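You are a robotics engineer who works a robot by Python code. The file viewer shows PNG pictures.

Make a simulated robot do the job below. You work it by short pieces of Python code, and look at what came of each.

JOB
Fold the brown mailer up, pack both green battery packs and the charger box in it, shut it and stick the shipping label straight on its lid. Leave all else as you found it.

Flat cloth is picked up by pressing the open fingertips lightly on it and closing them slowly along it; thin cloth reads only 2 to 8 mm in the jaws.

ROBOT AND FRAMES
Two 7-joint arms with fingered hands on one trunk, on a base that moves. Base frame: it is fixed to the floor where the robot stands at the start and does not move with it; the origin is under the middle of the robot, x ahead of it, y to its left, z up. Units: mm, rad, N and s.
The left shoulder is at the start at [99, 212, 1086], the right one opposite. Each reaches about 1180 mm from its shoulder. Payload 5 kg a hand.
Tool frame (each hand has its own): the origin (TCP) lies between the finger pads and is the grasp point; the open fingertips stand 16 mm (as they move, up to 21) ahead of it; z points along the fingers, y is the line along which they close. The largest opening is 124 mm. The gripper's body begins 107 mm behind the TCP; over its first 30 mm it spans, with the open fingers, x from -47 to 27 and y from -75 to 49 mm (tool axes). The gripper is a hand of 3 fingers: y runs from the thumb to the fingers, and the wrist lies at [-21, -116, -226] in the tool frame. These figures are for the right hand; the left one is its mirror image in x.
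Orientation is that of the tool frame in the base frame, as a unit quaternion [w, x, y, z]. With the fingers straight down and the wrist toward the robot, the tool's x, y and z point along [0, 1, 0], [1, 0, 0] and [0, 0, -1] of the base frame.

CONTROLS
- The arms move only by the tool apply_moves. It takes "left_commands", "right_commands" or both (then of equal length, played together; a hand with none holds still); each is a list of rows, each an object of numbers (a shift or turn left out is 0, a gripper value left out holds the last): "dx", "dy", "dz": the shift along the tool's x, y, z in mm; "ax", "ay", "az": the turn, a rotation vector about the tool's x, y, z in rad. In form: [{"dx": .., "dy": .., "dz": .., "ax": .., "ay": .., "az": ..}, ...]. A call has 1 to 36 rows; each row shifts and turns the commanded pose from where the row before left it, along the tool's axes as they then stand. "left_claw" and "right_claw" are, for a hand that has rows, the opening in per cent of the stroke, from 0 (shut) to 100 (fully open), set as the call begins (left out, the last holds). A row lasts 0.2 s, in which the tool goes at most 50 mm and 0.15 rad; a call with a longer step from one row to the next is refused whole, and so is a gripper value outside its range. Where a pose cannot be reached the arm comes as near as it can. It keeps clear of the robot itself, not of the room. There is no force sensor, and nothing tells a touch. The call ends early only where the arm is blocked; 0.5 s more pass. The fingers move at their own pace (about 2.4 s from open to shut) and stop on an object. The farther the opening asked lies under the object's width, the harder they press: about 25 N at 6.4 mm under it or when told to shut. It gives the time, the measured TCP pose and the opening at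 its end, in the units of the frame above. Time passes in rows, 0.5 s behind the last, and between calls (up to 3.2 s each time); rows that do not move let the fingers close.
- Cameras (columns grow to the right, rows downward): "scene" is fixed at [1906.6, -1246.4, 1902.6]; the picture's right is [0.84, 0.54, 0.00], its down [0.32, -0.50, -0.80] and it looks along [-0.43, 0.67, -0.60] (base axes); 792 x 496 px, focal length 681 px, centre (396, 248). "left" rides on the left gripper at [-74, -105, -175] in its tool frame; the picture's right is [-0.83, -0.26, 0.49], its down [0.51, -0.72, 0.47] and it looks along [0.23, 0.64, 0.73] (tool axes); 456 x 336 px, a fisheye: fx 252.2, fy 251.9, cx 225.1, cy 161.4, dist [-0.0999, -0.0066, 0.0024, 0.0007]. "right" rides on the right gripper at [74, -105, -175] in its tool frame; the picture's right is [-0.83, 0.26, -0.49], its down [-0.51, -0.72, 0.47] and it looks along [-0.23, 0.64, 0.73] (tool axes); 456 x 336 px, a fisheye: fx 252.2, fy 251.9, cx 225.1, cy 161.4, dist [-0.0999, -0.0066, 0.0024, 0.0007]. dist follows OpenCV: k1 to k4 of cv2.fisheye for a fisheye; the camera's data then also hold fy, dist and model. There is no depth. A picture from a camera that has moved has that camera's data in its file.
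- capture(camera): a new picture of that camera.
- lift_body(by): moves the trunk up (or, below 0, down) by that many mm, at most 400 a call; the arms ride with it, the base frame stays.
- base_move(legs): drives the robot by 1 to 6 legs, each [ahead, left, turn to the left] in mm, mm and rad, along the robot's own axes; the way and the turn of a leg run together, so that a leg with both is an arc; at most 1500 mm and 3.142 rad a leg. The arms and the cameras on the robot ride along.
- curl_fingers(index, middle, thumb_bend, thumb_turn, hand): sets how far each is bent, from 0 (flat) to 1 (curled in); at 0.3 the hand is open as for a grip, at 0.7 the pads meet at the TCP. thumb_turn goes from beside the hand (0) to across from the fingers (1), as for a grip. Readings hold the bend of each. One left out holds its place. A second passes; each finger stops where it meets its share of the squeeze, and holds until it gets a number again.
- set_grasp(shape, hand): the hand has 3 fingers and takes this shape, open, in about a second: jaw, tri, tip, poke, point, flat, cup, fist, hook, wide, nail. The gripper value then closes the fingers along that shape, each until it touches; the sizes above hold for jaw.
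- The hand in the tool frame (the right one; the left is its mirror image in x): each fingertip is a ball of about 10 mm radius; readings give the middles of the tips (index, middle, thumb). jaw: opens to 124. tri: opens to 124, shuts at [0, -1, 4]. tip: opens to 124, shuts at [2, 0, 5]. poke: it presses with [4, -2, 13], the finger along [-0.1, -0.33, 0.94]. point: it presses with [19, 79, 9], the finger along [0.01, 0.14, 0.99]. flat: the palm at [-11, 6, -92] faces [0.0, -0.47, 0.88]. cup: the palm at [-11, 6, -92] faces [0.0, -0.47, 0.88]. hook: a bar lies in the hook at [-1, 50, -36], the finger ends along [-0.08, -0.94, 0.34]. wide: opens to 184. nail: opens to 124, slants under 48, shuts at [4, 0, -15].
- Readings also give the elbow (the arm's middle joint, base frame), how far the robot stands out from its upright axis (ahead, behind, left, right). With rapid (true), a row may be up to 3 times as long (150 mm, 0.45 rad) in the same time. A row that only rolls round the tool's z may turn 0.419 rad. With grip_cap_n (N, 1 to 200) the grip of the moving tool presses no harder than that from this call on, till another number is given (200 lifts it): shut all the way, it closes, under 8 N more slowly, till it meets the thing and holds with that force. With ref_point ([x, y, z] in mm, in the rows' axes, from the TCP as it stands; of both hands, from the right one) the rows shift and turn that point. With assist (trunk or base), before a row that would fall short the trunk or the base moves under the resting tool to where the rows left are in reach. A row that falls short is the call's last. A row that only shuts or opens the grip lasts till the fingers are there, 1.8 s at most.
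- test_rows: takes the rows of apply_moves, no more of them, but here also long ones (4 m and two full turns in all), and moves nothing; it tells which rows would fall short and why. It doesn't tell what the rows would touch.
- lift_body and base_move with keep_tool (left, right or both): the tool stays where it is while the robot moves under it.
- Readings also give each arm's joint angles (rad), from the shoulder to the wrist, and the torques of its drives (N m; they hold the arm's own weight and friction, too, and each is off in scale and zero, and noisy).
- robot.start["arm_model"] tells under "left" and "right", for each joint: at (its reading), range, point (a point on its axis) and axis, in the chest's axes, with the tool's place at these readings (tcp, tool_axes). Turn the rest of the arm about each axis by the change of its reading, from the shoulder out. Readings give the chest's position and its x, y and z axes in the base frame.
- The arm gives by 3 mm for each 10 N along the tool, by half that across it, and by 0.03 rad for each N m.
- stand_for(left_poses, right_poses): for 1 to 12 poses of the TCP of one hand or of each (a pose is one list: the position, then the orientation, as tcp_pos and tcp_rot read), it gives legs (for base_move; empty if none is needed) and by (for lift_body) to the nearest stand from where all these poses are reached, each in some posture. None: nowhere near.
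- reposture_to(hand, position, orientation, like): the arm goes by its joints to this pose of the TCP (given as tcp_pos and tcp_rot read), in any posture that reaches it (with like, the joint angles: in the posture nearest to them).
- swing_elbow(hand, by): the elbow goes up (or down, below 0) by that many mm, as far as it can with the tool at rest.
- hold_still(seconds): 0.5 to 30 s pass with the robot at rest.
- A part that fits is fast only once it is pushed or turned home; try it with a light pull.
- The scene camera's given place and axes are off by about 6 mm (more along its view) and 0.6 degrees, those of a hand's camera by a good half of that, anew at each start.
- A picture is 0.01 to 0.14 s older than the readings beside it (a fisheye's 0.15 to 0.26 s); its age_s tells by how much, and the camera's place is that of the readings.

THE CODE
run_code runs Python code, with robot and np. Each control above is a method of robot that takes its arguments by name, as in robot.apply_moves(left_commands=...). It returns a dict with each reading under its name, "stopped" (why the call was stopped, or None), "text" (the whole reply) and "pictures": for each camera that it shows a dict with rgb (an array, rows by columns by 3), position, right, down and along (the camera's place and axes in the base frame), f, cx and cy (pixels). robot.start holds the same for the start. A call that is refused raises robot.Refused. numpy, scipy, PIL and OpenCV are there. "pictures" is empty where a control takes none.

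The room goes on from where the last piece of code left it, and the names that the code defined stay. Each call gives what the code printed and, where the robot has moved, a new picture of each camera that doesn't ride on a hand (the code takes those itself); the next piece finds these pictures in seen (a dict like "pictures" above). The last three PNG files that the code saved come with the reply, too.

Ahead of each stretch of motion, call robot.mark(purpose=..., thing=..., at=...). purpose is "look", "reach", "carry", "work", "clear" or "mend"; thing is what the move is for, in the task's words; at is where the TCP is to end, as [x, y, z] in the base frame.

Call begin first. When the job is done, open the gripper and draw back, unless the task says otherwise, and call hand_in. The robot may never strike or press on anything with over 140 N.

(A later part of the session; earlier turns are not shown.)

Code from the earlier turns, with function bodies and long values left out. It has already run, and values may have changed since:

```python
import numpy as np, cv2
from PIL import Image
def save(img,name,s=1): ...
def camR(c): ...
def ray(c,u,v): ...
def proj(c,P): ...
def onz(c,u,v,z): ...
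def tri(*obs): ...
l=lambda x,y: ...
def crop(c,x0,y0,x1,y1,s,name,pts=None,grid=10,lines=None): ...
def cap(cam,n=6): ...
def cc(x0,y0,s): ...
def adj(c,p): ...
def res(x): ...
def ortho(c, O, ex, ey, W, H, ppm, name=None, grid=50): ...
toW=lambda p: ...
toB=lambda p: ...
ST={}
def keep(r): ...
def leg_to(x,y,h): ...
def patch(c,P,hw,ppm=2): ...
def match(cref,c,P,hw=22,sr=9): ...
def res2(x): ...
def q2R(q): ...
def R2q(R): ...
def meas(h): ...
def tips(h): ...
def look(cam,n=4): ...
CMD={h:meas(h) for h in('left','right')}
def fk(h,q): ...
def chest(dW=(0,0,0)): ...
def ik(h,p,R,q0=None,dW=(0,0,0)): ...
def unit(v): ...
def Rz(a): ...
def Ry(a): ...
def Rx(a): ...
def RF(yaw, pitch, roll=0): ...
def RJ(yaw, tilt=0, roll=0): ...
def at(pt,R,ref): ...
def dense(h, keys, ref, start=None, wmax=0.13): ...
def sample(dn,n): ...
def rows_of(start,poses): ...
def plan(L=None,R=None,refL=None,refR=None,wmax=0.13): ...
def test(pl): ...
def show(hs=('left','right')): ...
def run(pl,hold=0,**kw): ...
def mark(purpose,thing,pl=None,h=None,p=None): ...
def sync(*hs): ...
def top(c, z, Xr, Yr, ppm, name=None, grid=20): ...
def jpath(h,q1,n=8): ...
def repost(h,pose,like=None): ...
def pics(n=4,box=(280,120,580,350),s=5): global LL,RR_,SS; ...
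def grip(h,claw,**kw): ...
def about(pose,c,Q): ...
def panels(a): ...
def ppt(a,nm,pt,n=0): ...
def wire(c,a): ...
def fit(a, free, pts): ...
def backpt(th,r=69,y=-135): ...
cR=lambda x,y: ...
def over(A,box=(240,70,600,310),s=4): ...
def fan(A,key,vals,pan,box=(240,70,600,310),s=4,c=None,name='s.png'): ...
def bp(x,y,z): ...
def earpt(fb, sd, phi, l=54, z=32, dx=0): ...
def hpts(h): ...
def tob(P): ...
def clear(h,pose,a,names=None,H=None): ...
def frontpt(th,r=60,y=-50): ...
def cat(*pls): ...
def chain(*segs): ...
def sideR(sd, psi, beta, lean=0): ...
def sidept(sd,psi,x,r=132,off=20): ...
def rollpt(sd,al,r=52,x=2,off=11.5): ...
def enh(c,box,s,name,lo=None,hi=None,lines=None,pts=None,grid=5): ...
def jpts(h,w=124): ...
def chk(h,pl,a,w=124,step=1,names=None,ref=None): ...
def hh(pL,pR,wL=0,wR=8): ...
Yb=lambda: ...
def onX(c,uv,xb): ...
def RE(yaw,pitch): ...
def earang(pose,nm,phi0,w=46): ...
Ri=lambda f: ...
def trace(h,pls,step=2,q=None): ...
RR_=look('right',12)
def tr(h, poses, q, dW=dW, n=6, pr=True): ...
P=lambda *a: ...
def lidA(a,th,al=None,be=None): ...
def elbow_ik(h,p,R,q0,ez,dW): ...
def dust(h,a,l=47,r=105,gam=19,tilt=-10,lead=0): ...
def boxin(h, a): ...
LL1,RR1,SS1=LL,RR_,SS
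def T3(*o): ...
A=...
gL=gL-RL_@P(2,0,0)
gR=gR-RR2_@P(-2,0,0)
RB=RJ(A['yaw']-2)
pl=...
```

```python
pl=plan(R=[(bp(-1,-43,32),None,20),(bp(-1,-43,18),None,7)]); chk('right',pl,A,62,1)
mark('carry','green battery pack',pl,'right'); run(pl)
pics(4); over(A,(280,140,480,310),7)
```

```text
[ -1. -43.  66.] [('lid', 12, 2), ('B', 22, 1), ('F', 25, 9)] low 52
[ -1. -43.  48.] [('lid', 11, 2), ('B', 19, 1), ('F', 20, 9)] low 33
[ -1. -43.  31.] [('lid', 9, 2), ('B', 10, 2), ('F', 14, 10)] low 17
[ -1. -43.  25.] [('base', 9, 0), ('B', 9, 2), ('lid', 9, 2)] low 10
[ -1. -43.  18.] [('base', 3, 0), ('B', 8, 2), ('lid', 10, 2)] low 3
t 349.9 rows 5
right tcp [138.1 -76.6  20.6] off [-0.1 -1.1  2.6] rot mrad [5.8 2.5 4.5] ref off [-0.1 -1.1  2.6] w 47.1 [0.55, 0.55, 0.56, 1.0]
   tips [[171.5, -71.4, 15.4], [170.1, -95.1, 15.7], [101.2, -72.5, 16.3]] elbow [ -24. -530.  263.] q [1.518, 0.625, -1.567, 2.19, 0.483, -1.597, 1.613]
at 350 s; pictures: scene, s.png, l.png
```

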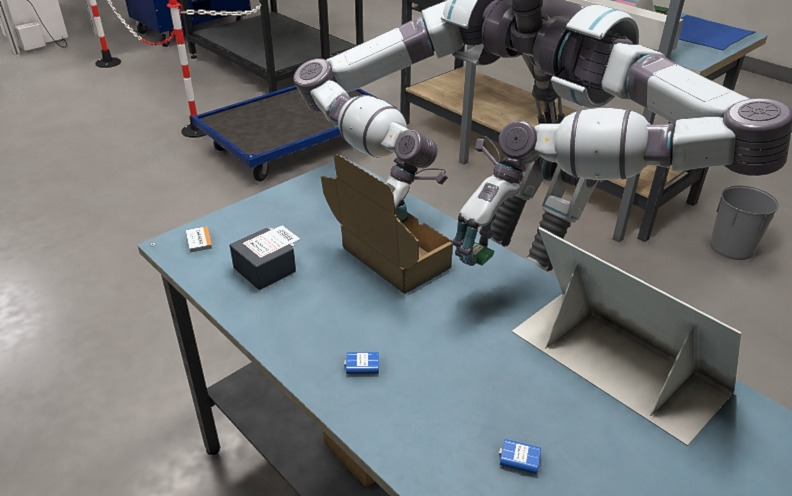

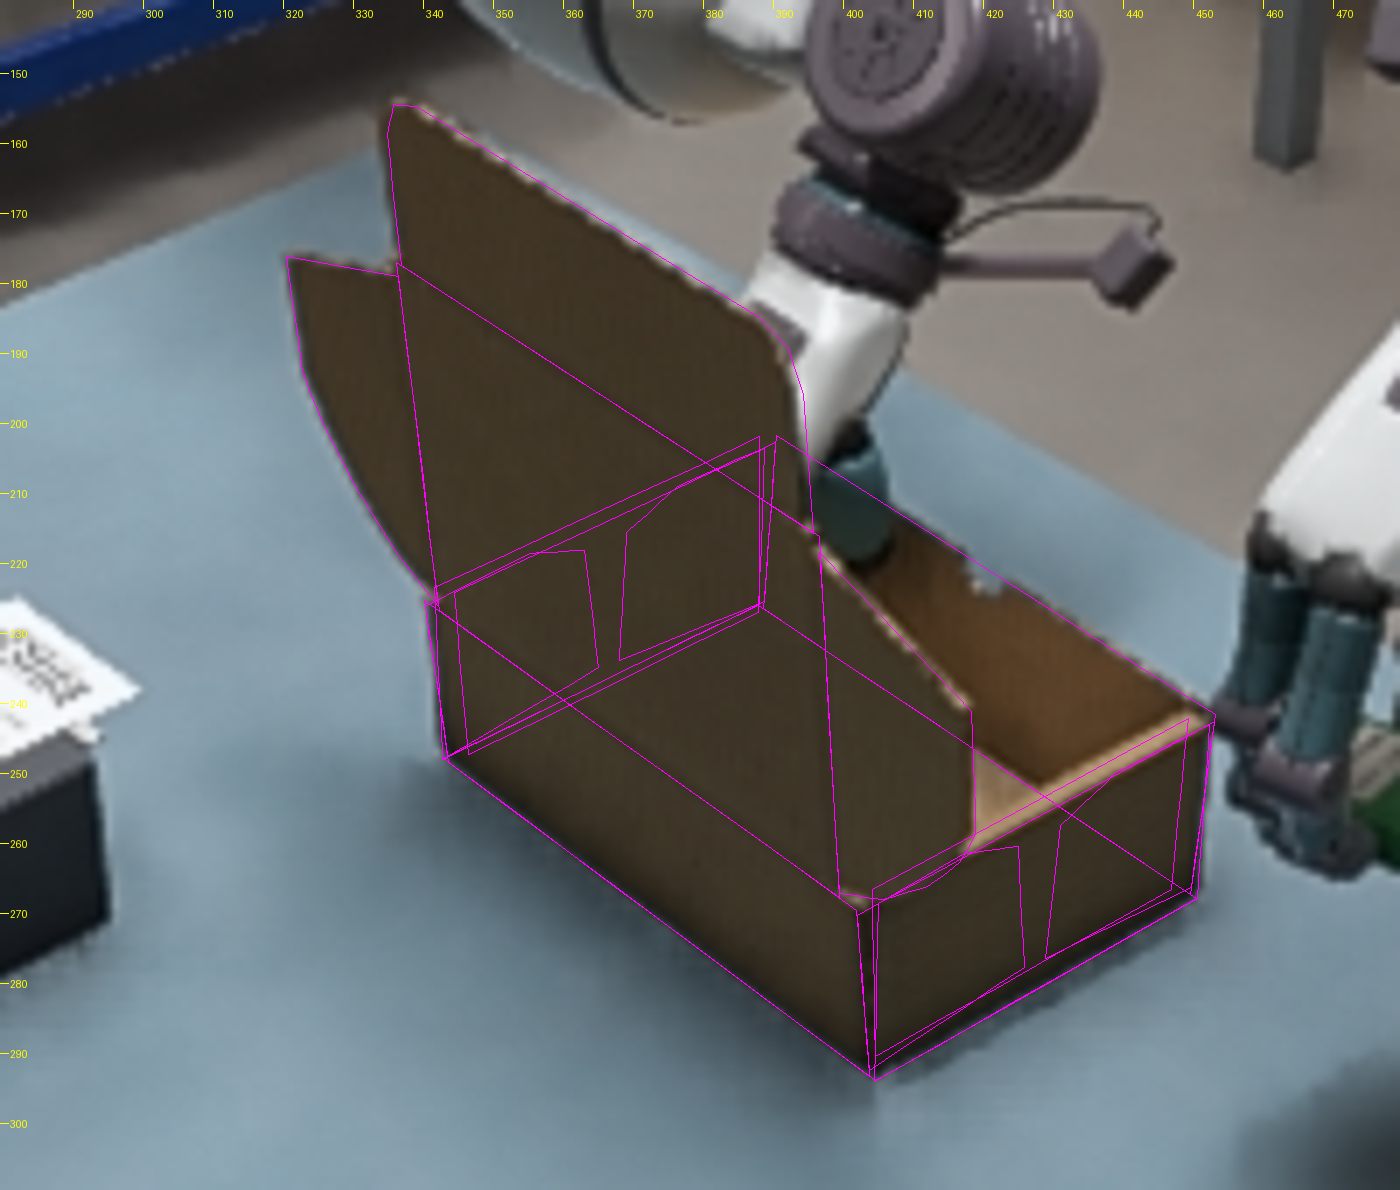

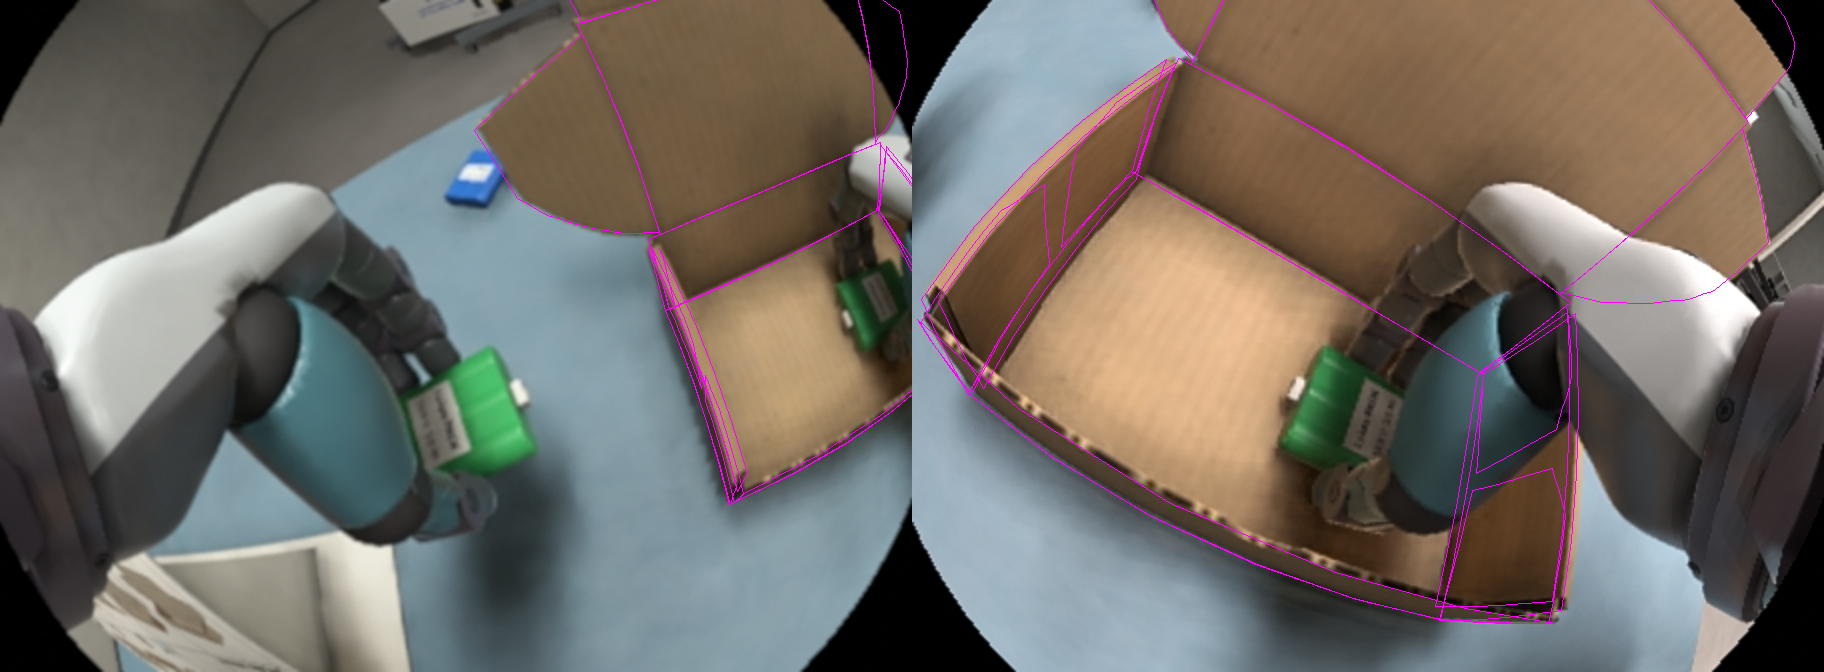

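```python
pl=chain(dict(R=[(bp(-1,-43,17),None,0.5)]),dict(R=[(bp(-1,-43,45),None,14),(bp(-8,-50,112),None,35)]))
chk('right',pl,A,62,2); mark('clear','green battery pack',pl,'right'); run(pl,right_claw=51)
RC=RJ(-23.5); gC=P(467.8,-436.4,16.0)-RC@P(-2,0,0)
RBL=RJ(A['yaw'])
plR=plan(R=[(bp(-22,-130,130),RJ(-6),40),(P(130,-300,140),RJ(-10),45),(P(280,-395,135),RJ(-18),45),(gC+P(-8,0,75),RC,35)])
plL=plan(L=[(bp(-16,150,135),RJ(2),28),(bp(-12,75,122),RBL,28),(bp(-1,43,85),RBL,22),(bp(-1,43,32),None,20),(bp(-1,43,18),None,7)])
n=max(len(plR['right']),len(plL['left'])); pad=lambda l,n:l+[l[-1]]*(n-len(l))
pl={'left':pad(plL['left'],n),'right':pad(plR['right'],n)}
print([hh(a,b,50,62)[0] for a,b in zip(pl['left'],pl['right'])]); chk('left',pl,A,50,2); chk('right',pl,A,70,2); test(pl)
```

```text
[ -1. -43.  17.] [('base', 2, 0), ('B', 8, 2), ('lid', 10, 2)] low 2
[ -1. -43.  45.] [('lid', 10, 2), ('B', 17, 2), ('F', 20, 9)] low 30
[ -8. -50. 112.] [('lid', 22, 2), ('F', 36, 8), ('DR', 41, 6)] low 98
t 352.6 rows 6
right tcp [132.5 -84.2 113.6] off [ 1.6 -2.   1.6] rot mrad [4.  0.3 4.5] ref off [ 1.6 -2.   1.6] w 63.2 [0.5, 0.5, 0.49, 1.0]
   tips [[174.3, -79.2, 108.7], [172.4, -102.5, 108.6], [90.7, -81.1, 109.4]] elbow [ -11. -538.  305.] q [1.627, 0.644, -1.464, 2.281, 0.653, -1.703, 1.59]
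[95, 106, 122, 139, 157, 172, 187, 209, 245, 279, 311, 339, 358, 371, 383]
[-20. 210. 145.] [('DL', 48, 2), ('OL', 96, 0), ('FL', 100, 8)] low 131
[-16. 155. 136.] [('DL', 35, 2), ('lid', 51, 2), ('OL', 51, 0)] low 121
[-13. 100. 128.] [('lid', 32, 2), ('DL', 32, 6), ('OL', 36, 4)] low 114
[ -7.  56. 109.] [('lid', 24, 2), ('IL', 38, 4), ('DL', 39, 6)] low 95
[-1. 43. 71.] [('lid', 16, 6), ('B', 29, 5), ('F', 32, 9)] low 57
[-1. 43. 32.] [('B', 13, 6), ('lid', 13, 6), ('base', 17, 0)] low 17
[-1. 43. 18.] [('base', 3, 0), ('B', 11, 6), ('lid', 13, 6)] low 3
[-1. 43. 18.] [('base', 3, 0), ('B', 11, 6), ('lid', 13, 6)] low 3
[-18. -87. 122.] [('lid', 31, 2), ('IR', 31, 4), ('DR', 32, 6)] low 108
[ -19. -168.  134.] [('DR', 32, 2), ('OR', 57, 0), ('lid', 58, 2)] low 119
[  -3. -255.  140.] [('DR', 68, 2), ('OR', 132, 8), ('lid', 134, 2)] low 125
[  55. -317.  139.] [('DR', 129, 3), ('tuck', 163, 18), ('lid', 175, 18)] low 124
[ 137. -350.  136.] [('DR', 125, 18), ('tuck', 139, 18), ('lid', 154, 18)] low 121
[ 207. -369.  129.] [('DR', 127, 18), ('tuck', 149, 18), ('lid', 162, 18)] low 114
[ 273. -383.  114.] [('DR', 154, 18), ('tuck', 181, 18), ('lid', 190, 18)] low 99
[ 337. -387.   91.] [('DR', 195, 18), ('tuck', 223, 18), ('lid', 227, 18)] low 77
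15 rows: every row is in reach
left fingertips at the last pose, as now bent (base frame): [[1210.0, -123.0, 863.0], [1232.0, -129.0, 864.0], [1237.0, -59.0, 865.0]]
right fingertips at the last pose, as now bent (base frame): [[698.0, -331.0, 936.0], [680.0, -317.0, 936.0], [743.0, -260.0, 937.0]]
at 353 s; pictures: scene
```

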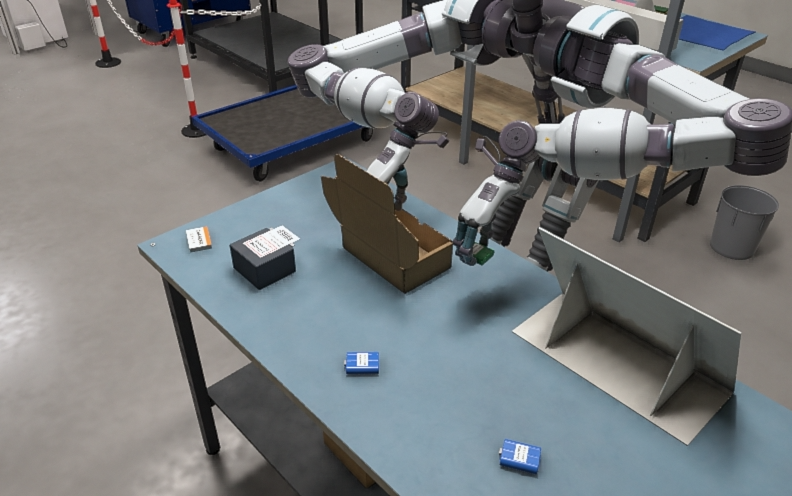

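```python
mark('carry','green battery pack',pl,'left'); run(pl,right_claw=62)
pics(6); over(A,(280,140,480,310),7); save(np.array(top(RR_,14,(408,528),(-496,-376),5)),'t.png',1)
```

```text
t 356.1 rows 15
left tcp [142.7  12.8  20.2] off [0.6 2.5 2.2] rot mrad [ 0.2 -2.  -4.1] ref off [0.6 2.5 2.2] w 48.7 [0.55, 0.55, 0.55, 1.0]
   tips [[175.3, 3.4, 14.8], [176.8, 26.0, 16.3], [106.0, 14.8, 17.6]] elbow [ -3. 449. 406.] q [1.936, 0.757, -2.03, 2.253, 0.55, -1.271, 1.761]
right tcp [ 464.4 -431.    92.6] off [3.8 3.5 1.6] rot mrad [-1.3  8.1  2. ] ref off [3.8 3.5 1.6] w 75.3 [0.45, 0.45, 0.46, 0.99]
   tips [[511.6, -442.6, 87.3], [502.6, -464.7, 86.9], [419.8, -412.1, 89.1]] elbow [ -46. -600.  345.] q [1.688, 0.803, -1.37, 1.372, 0.831, -1.18, 1.061]
at 356 s; pictures: scene, s.png, l.png, t.png
```

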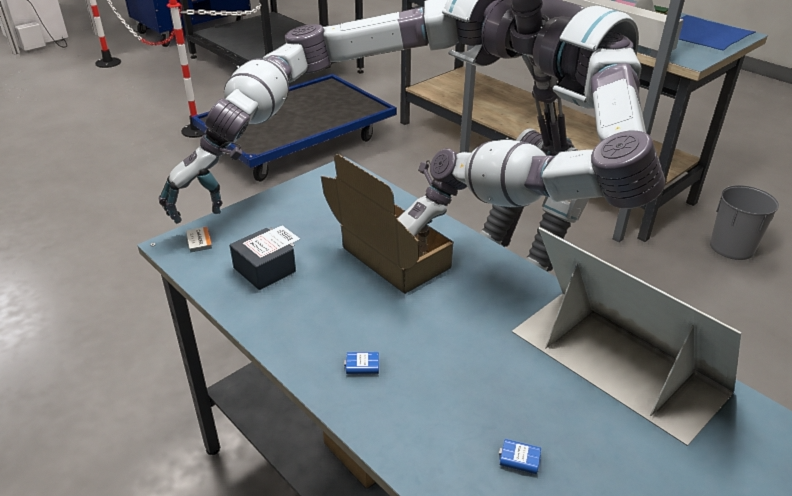

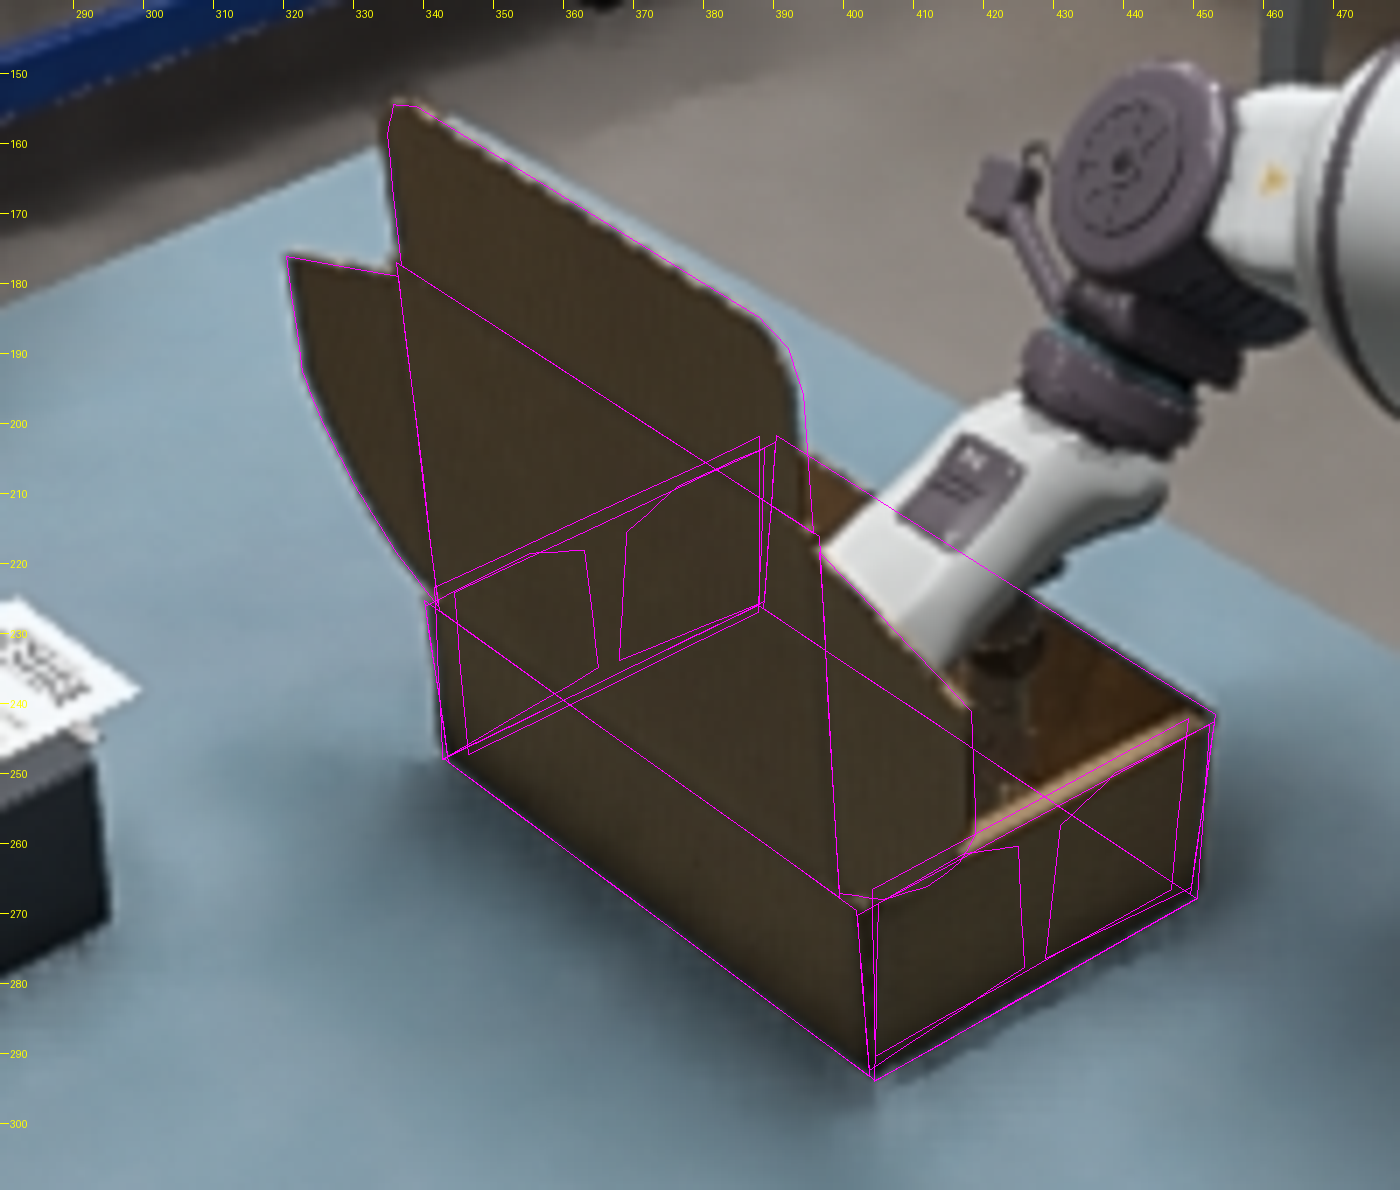

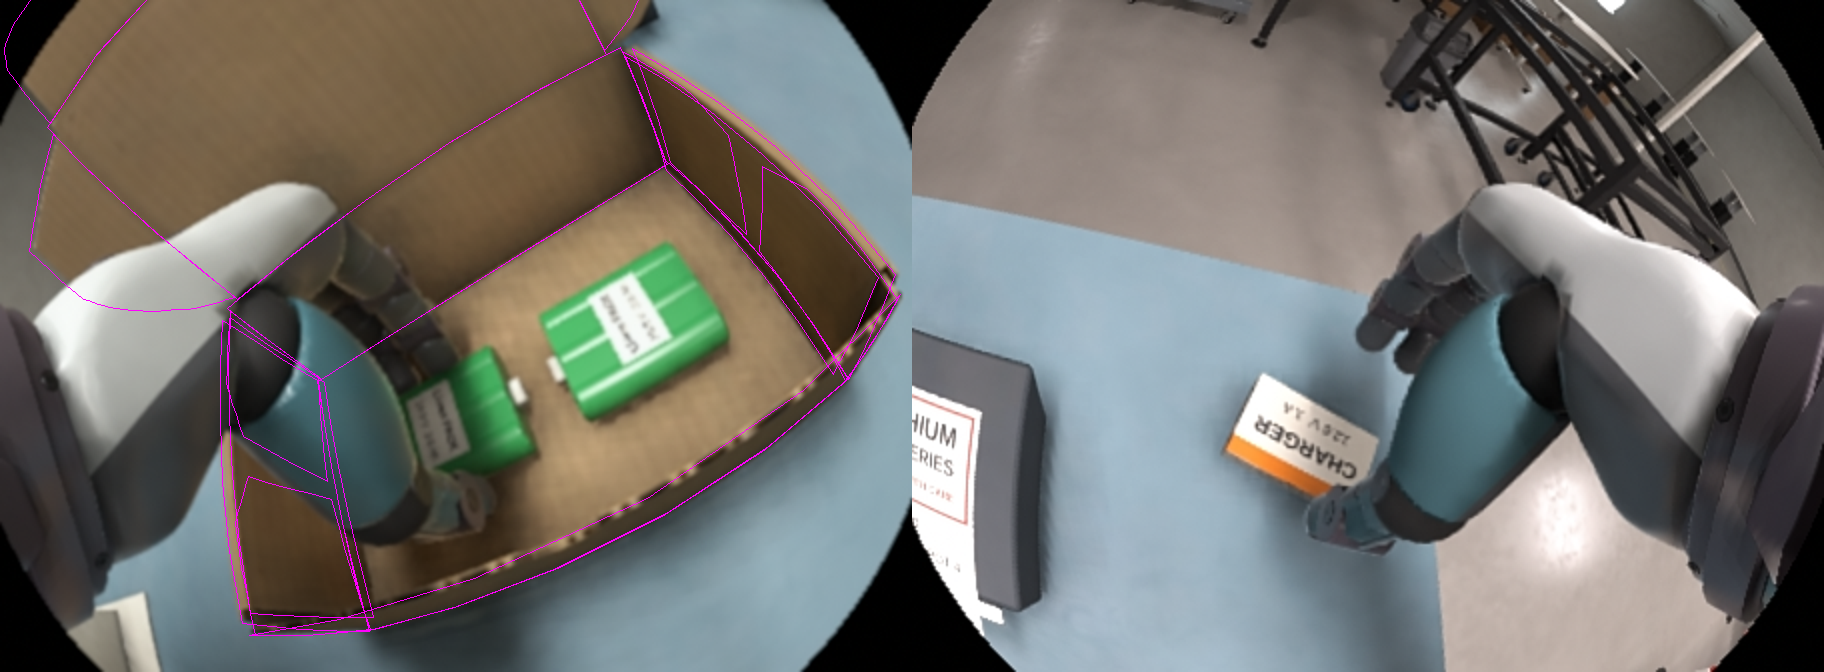

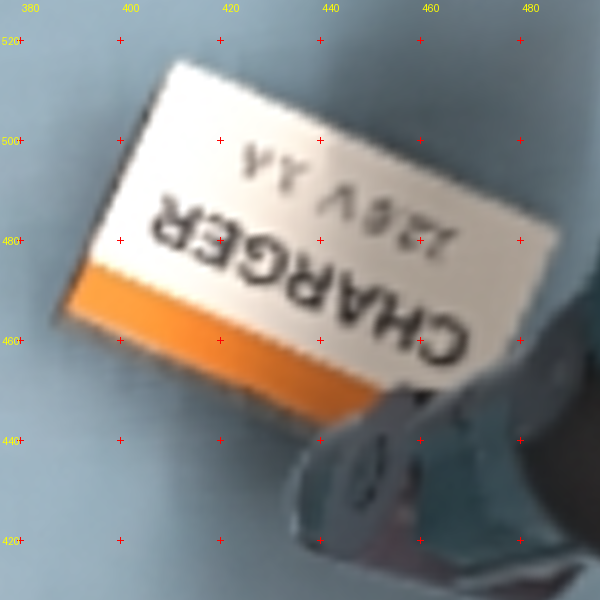

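```python
print(T3((RR_,175.3,187),(SS1,188.8,248),(RR1,315,237)),T3((RR_,233.5,217.3),(SS1,185.3,229.5),(RR1,315,281)))
def tuckp(h,a,y=0,d=42,tau=0,tw=0,ref=P(0,0,4)):
    T=panels(a)['tuck'][0]; u=T[:3,0]; n=T[:3,2]; v=T[:3,1]; t=np.radians(tau)     # tau<0: the hand leads the fold
    yy=-n; z=-u; w=np.radians(tw); yy=yy*np.cos(w)+v*np.sin(w)
    yy,z=yy*np.cos(t)-z*np.sin(t)*-1, z*np.cos(t)-yy*np.sin(t)
    R=np.column_stack([np.cross(yy,z),yy,z]); return at(T[:3,3]+d*u+y*v,R,ref)
for be,tau in((0,-12),(45,-10),(90,15)):
    p,R=tuckp('left',dict(A,tuck=be),0,42,tau,-7); print(be,tob(p).round(),'z',R[:,2].round(2),'y',R[:,1].round(2))
pT,RT=tuckp('left',A,175,42,-12,-7)
gC=P(471,-437.5,16.0)-RC@P(-2,0,0)-P(3,3,1)
plR=plan(R=[(gC+P(0,0,12),RC,18),(gC,None,7)])['right']
plL=chain(dict(L=[(bp(-1,43,17),None,0.5)]),dict(L=[(bp(-1,43,45),None,14),(bp(-10,55,120),None,35),(bp(0,135,230),RJ(-6,6),42),(pT,RT,35)]))['left']
pl={'left':plL,'right':pad(plR,len(plL))}; chk('left',pl,A,62,1); test(pl)
tr('left',[CMD['left'],(pT,RT)]+[tuckp('left',dict(A,tuck=be),0,42,tau,-7) for be,tau in((0,-12),(45,-10),(90,15))],ST['left_joint angles'],(0,0,0))
```

```text
(array([ 511.6, -408.4,   15. ]), [3.6, 1.5, 2.1]) (array([ 478.5, -486.5,   14.7]), [5.1, 2.9, 2.9])
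0 [ 97.   0. 270.] z [ 0.1 -0.  -1. ] y [ 1.  -0.2  0.1]
45 [ 64.   0. 259.] z [ 0.8 -0.1 -0.6] y [ 0.6 -0.1  0.8]
90 [ 49.  -0. 229.] z [ 0.9 -0.  -0.3] y [ 0.3 -0.1  0.9]
[-1. 43. 17.] [('base', 2, 0), ('B', 8, 6), ('lid', 10, 6)] low 3
[-1. 43. 17.] [('base', 2, 0), ('B', 8, 6), ('lid', 10, 6)] low 2
[-1. 43. 31.] [('B', 10, 6), ('lid', 10, 6), ('F', 14, 10)] low 16
[-1. 43. 45.] [('lid', 11, 6), ('B', 17, 6), ('F', 20, 9)] low 30
[-5. 46. 78.] [('lid', 17, 6), ('F', 25, 8), ('B', 31, 5)] low 63
[-10.  53. 111.] [('lid', 24, 6), ('F', 35, 8), ('DL', 41, 6)] low 97
[-10.  68. 148.] [('lid', 28, 6), ('DL', 35, 6), ('tuck', 35, 6)] low 134
[ -8.  92. 181.] [('tuck', 30, 6), ('lid', 31, 6), ('DL', 32, 6)] low 167
[ -4. 119. 212.] [('tuck', 31, 2), ('lid', 38, 1), ('DL', 40, 1)] low 197
[  6. 143. 239.] [('tuck', 35, 2), ('DL', 43, 0), ('lid', 44, 0)] low 223
[ 32. 158. 256.] [('tuck', 31, 1), ('DL', 41, 0), ('lid', 43, 0)] low 239
[ 64. 168. 266.] [('tuck', 39, 0), ('DL', 51, 0), ('lid', 52, 0)] low 249
[ 97. 175. 270.] [('tuck', 57, 0), ('DL', 63, 8), ('lid', 71, 0)] low 252
13 rows: every row is in reach
left fingertips at the last pose, as now bent (base frame): [[1304.0, -253.0, 1120.0], [1325.0, -262.0, 1120.0], [1339.0, -193.0, 1112.0]]
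right fingertips at the last pose, as now bent (base frame): [[688.0, -343.0, 859.0], [670.0, -329.0, 860.0], [741.0, -262.0, 861.0]]
[246. 138. 270.] [ 2.3  1.1 -1.9  2.2  1.  -1.   1.1] 0.0 el [-132.  556.  516.] wr [106. 185. 477.]
[238. -37. 270.] [ 2.3  0.7 -1.9  2.2  0.9 -1.2  1.5] 0.0 el [ -7. 434. 550.] wr [ 98.  10. 477.]
[205. -35. 259.] [ 2.1  0.7 -2.   2.4 -0.2 -1.6  1.8] 0.0 el [ 13. 430. 462.] wr [-38.  16. 313.]
[190. -35. 229.] [ 1.9  0.6 -2.2  2.3 -0.7 -1.9  1.8] 0.0 el [ 41. 383. 401.] wr [-59.   4. 196.]
at 356 s; pictures: scene
```

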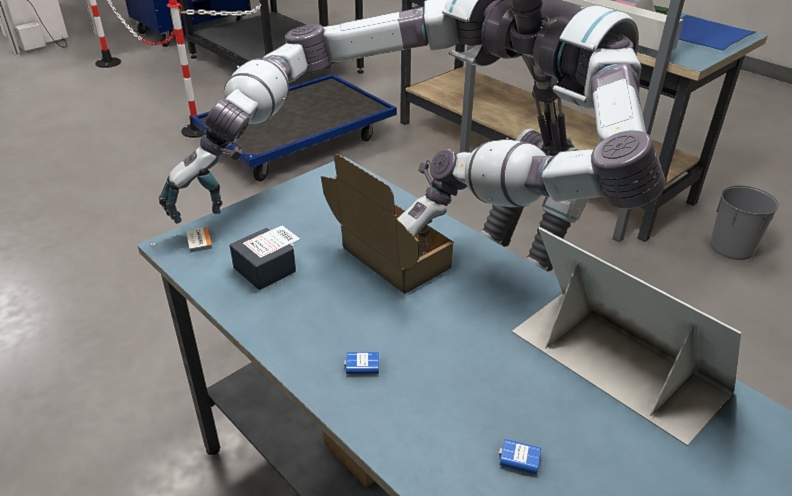

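```python
gC=P(469.5,-437.2,16.0)-RC@P(-2,0,0)-P(2,2,1)
plR=plan(R=[(gC+P(0,0,12),RC,18),(gC,None,7)])['right']; k=len(plR)
mark('reach','charger box',p=gC); run({'left':plL[:k],'right':plR},left_claw=51)
RR_=look('right',4); crop(RR_,0,0,456,336,2,'r.png')
```

```text
t 357.8 rows 6
left tcp [133.5  22.4 110. ] off [-0.5  1.8 -1.3] rot mrad [ 0.4 -4.  -4.1] ref off [-0.5  1.8 -1.3] w 61.8 [0.5, 0.5, 0.51, 1.0]
   tips [[172.6, 12.1, 105.9], [175.1, 34.8, 106.1], [89.9, 23.9, 107.1]] elbow [-23. 472. 461.] q [2.08, 0.822, -1.965, 2.354, 0.726, -1.321, 1.695]
right tcp [ 469.7 -436.7   15.4] off [1.5 0.7 0.4] rot mrad [-4.   0.3  2. ] ref off [1.5 0.7 0.4] w 75.1 [0.46, 0.46, 0.46, 0.99]
   tips [[516.3, -447.8, 10.0], [508.0, -470.4, 10.1], [425.2, -417.8, 11.5]] elbow [ -45. -588.  314.] q [1.616, 0.768, -1.403, 1.288, 0.777, -1.065, 1.091]
at 358 s; pictures: scene, r.png
```

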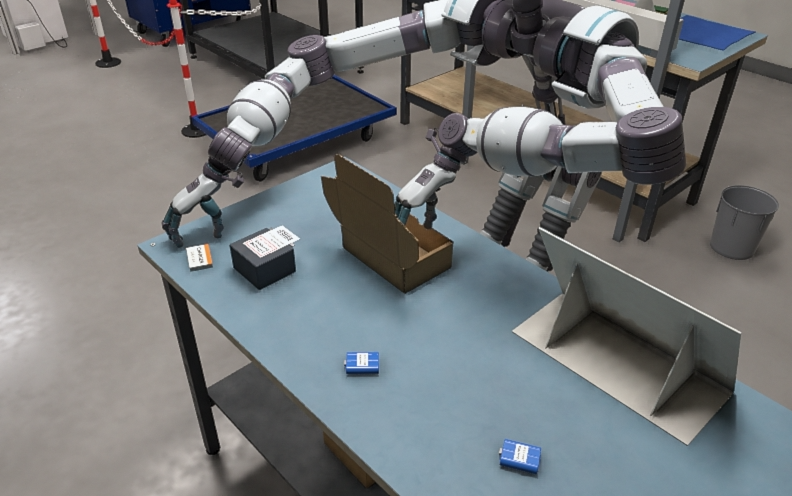

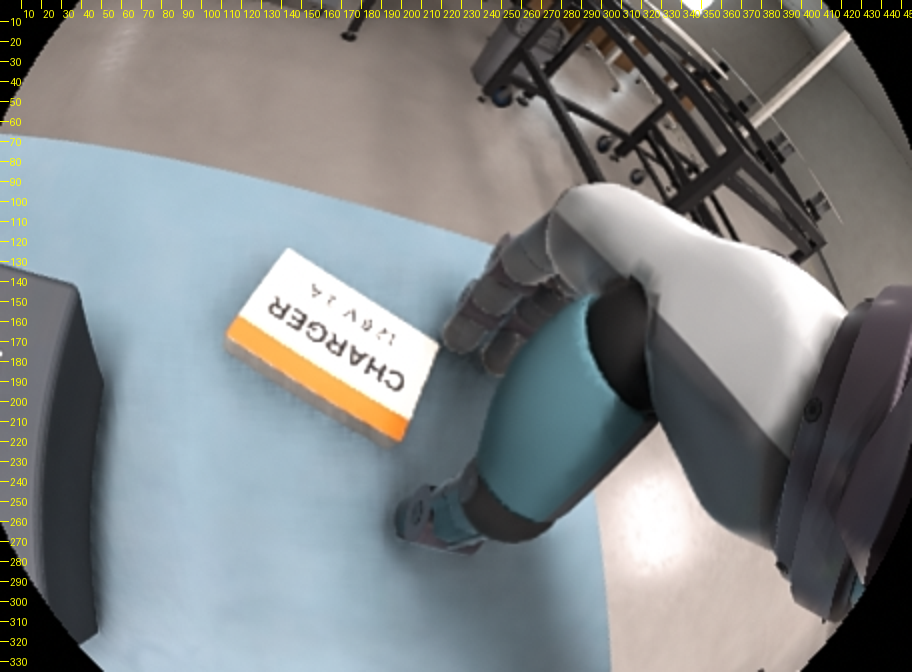

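```python
RR_=look('right',6); SS=look('scene',8); crop(SS,150,205,310,300,9,'s.png')
ims=[top(RR_,14.5,(420,580),(-470,-290),4),top(SS,14.5,(420,580),(-470,-290),4)]
Image.fromarray(np.hstack([np.array(i) for i in ims])).save('t.png')
cs=[toW(onz(RR_,u,v,850+14.5)) for u,v in((144,124),(220,172.5),(200,220),(113,167))]; print(np.round(cs,1),np.mean(cs,0))
```

```text
[[ 541.3 -357.7   14.5]
 [ 506.1 -433.8   14.5]
 [ 458.  -410.7   14.5]
 [ 492.3 -335.5   14.5]] [ 499.4 -384.4   14.5]
at 358 s; pictures: s.png, t.png
```

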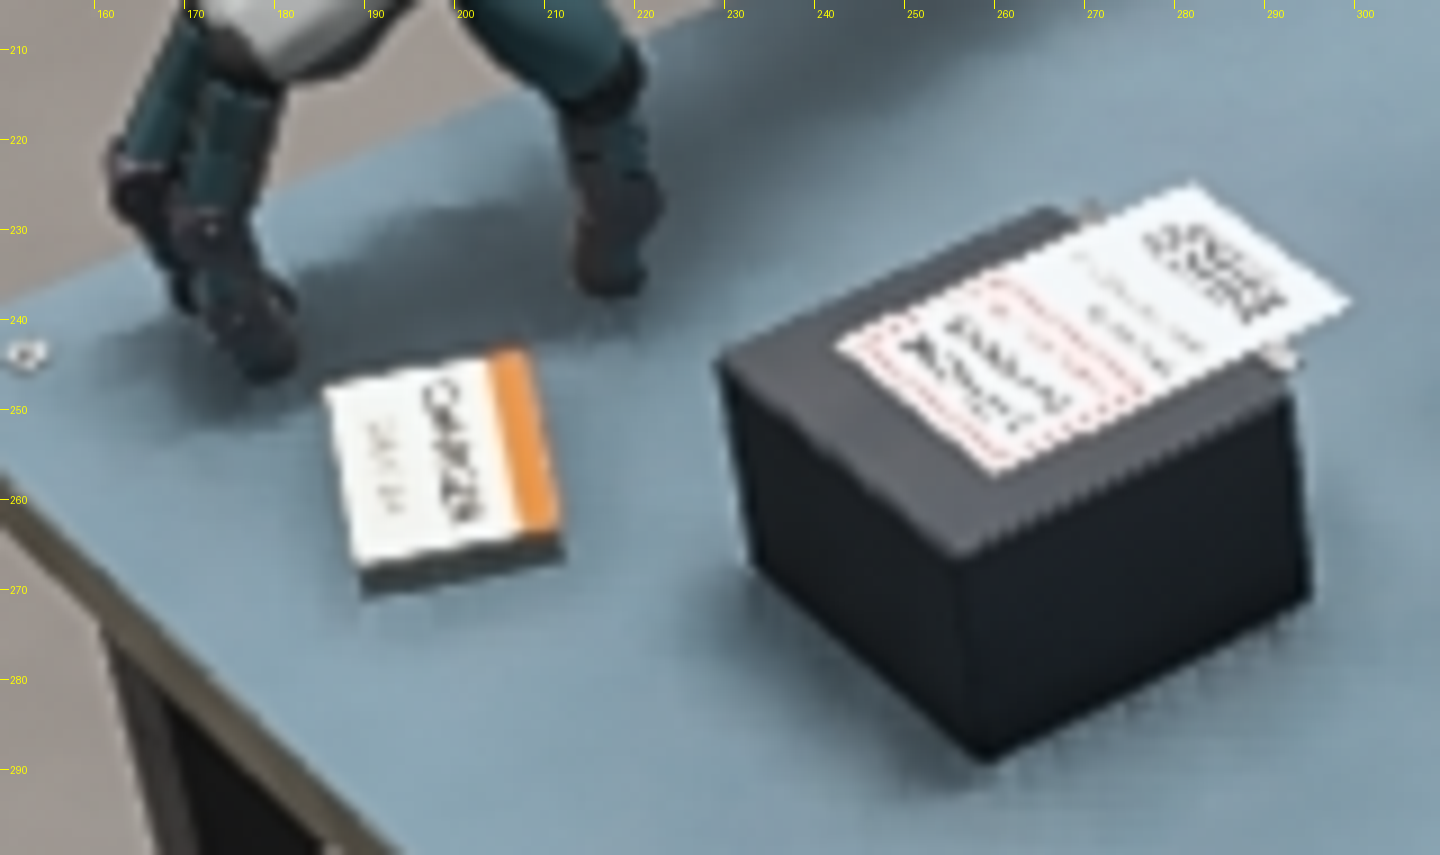

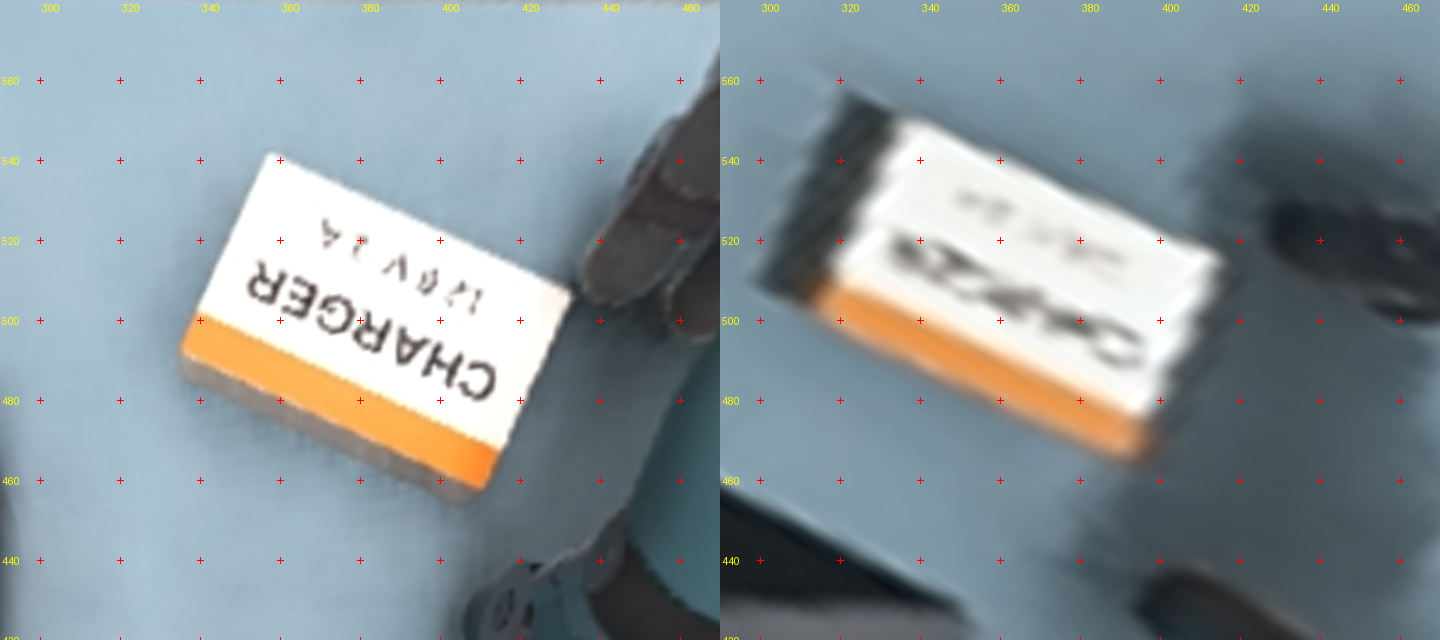

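```python
pl={'left':plL[k:]}; mark('reach','brown mailer (tuck flap)',pl,'left'); run(pl)
RR_=look('right',6); SS=look('scene',8); crop(SS,150,205,310,300,9,'s.png')
ims=[top(RR_,14.5,(420,580),(-470,-290),4),top(SS,14.5,(420,580),(-470,-290),4)]
Image.fromarray(np.hstack([np.array(i) for i in ims])).save('t.png')
```

```text
t 359.7 rows 7
left tcp [241.3 135.  268. ] off [-4.7 -2.8 -2.1] rot mrad [ 2.8  7.6 -1.7] ref off [-4.7 -2.8 -2.1] w 61.7 [0.5, 0.5, 0.51, 1.0]
   tips [[279.1, 120.1, 268.9], [284.3, 142.4, 269.2], [198.8, 141.6, 259.6]] elbow [-130.  555.  512.] q [2.304, 1.094, -1.876, 2.196, 1.005, -1.061, 1.147]
at 360 s; pictures: scene, s.png, t.png
```

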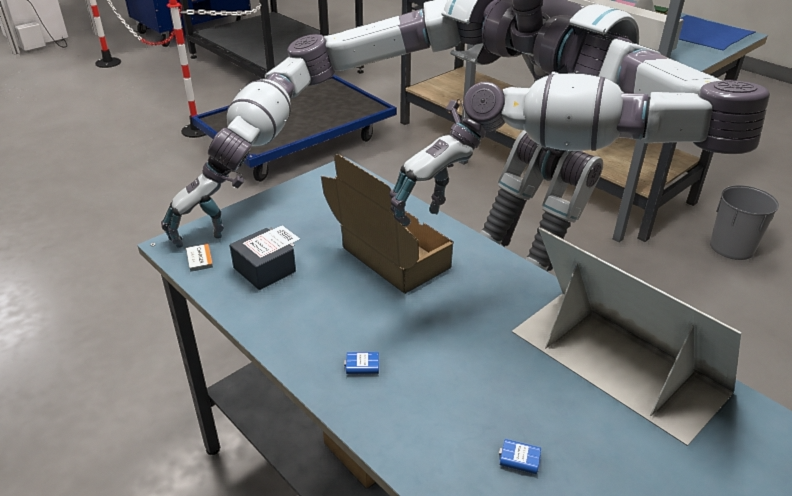

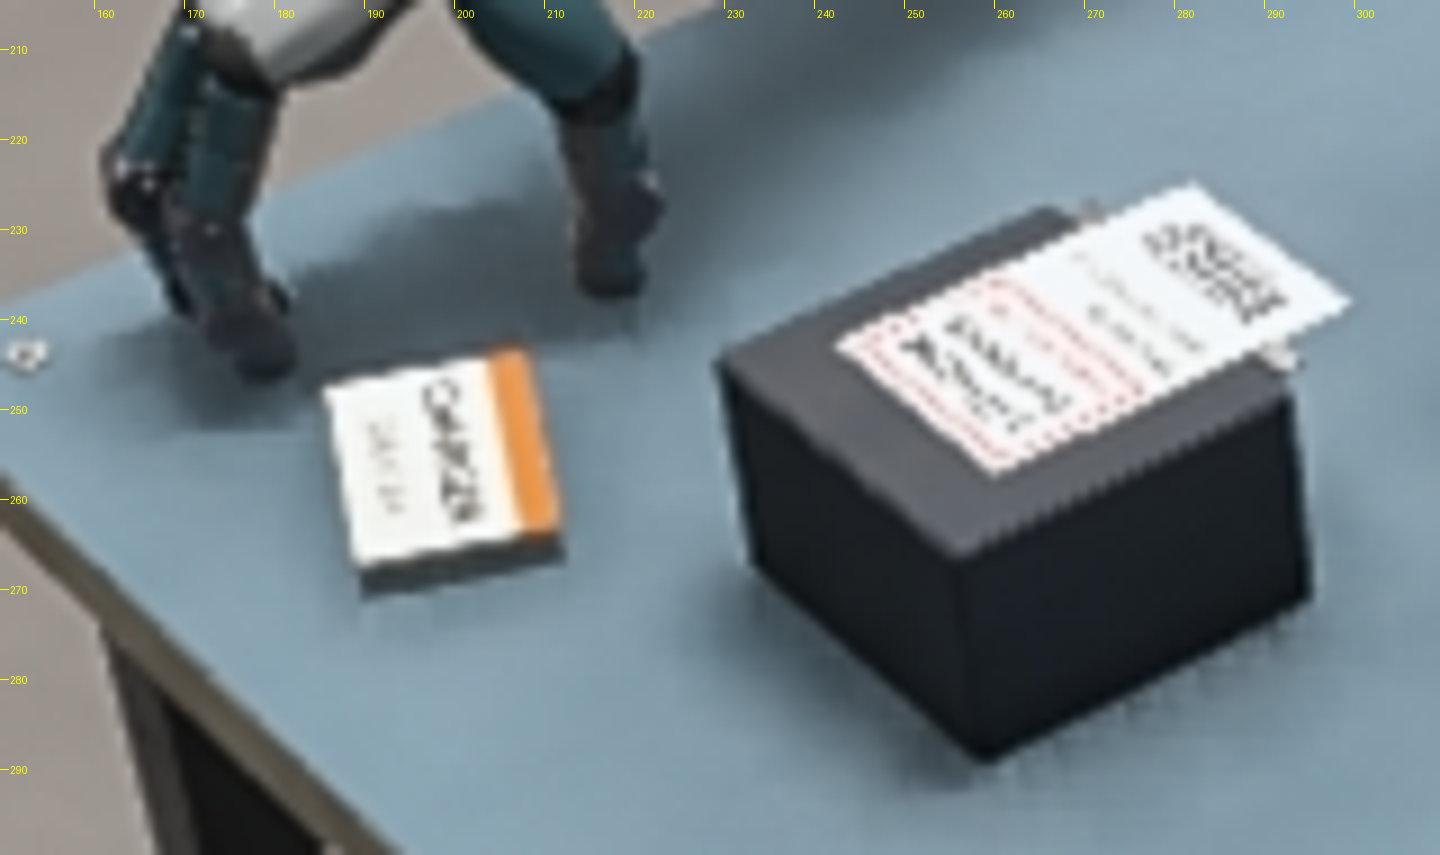

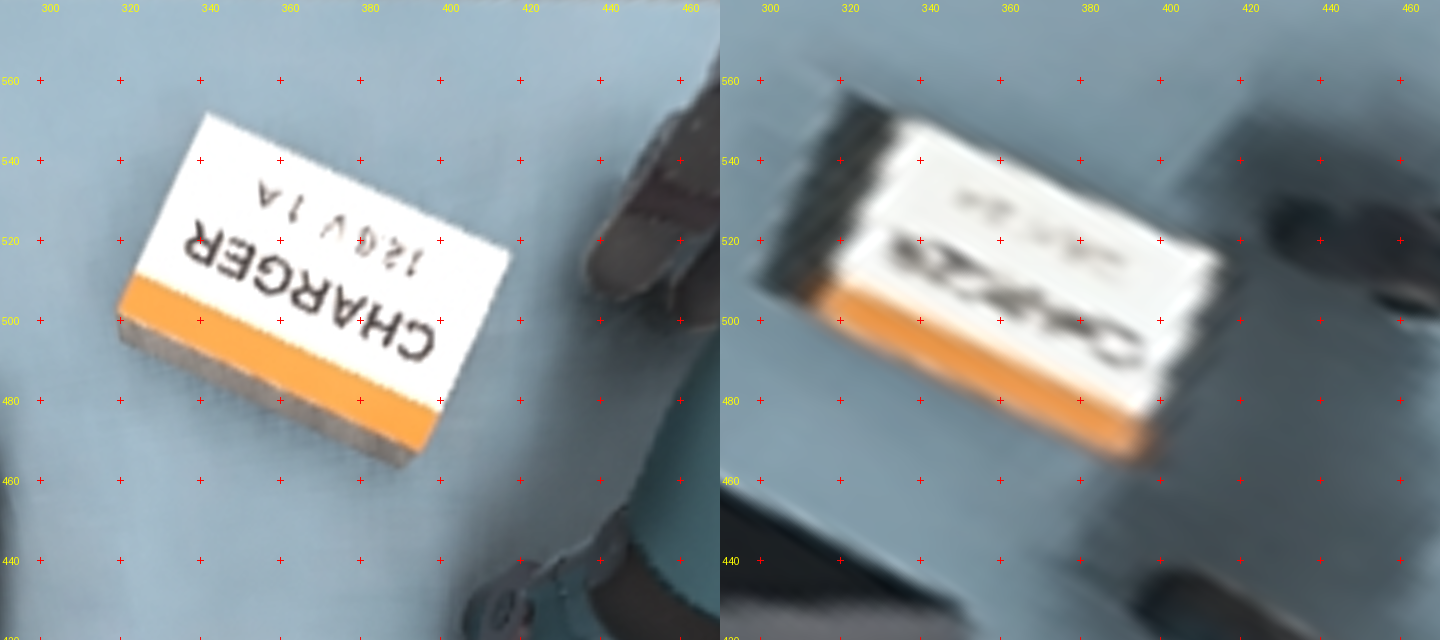

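```python
RC=RJ(-24.7); off=meas('right')[0]-CMD['right'][0]
gC=P(509.5,-368.5,15.6)-RC@P(-2,0,0)-off; p0=CMD['right'][0]
pl=plan(R=[(p0+RC@P(12,8,-4),RC,12),(gC+RC@P(-12,0,-4),None,22),(gC,None,12)])
mark('mend','charger box',pl,'right'); run(pl)
RR_=look('right',4); SS=look('scene',4); crop(SS,150,205,310,300,9,'s.png'); crop(RR_,0,0,456,336,2,'r.png')
```

```text
t 361.2 rows 5
right tcp [ 507.9 -366.1   15.2] off [ 0.8  0.7 -0.1] rot mrad [-6.   0.6 -0.5] ref off [ 0.8  0.7 -0.1] w 77.7 [0.45, 0.45, 0.45, 1.0]
   tips [[555.5, -378.8, 9.8], [544.9, -400.9, 10.4], [462.6, -345.1, 10.7]] elbow [  -0. -525.  311.] q [1.639, 0.614, -1.414, 1.168, 0.75, -1.107, 1.141]
at 361 s; pictures: scene, s.png, r.png
```

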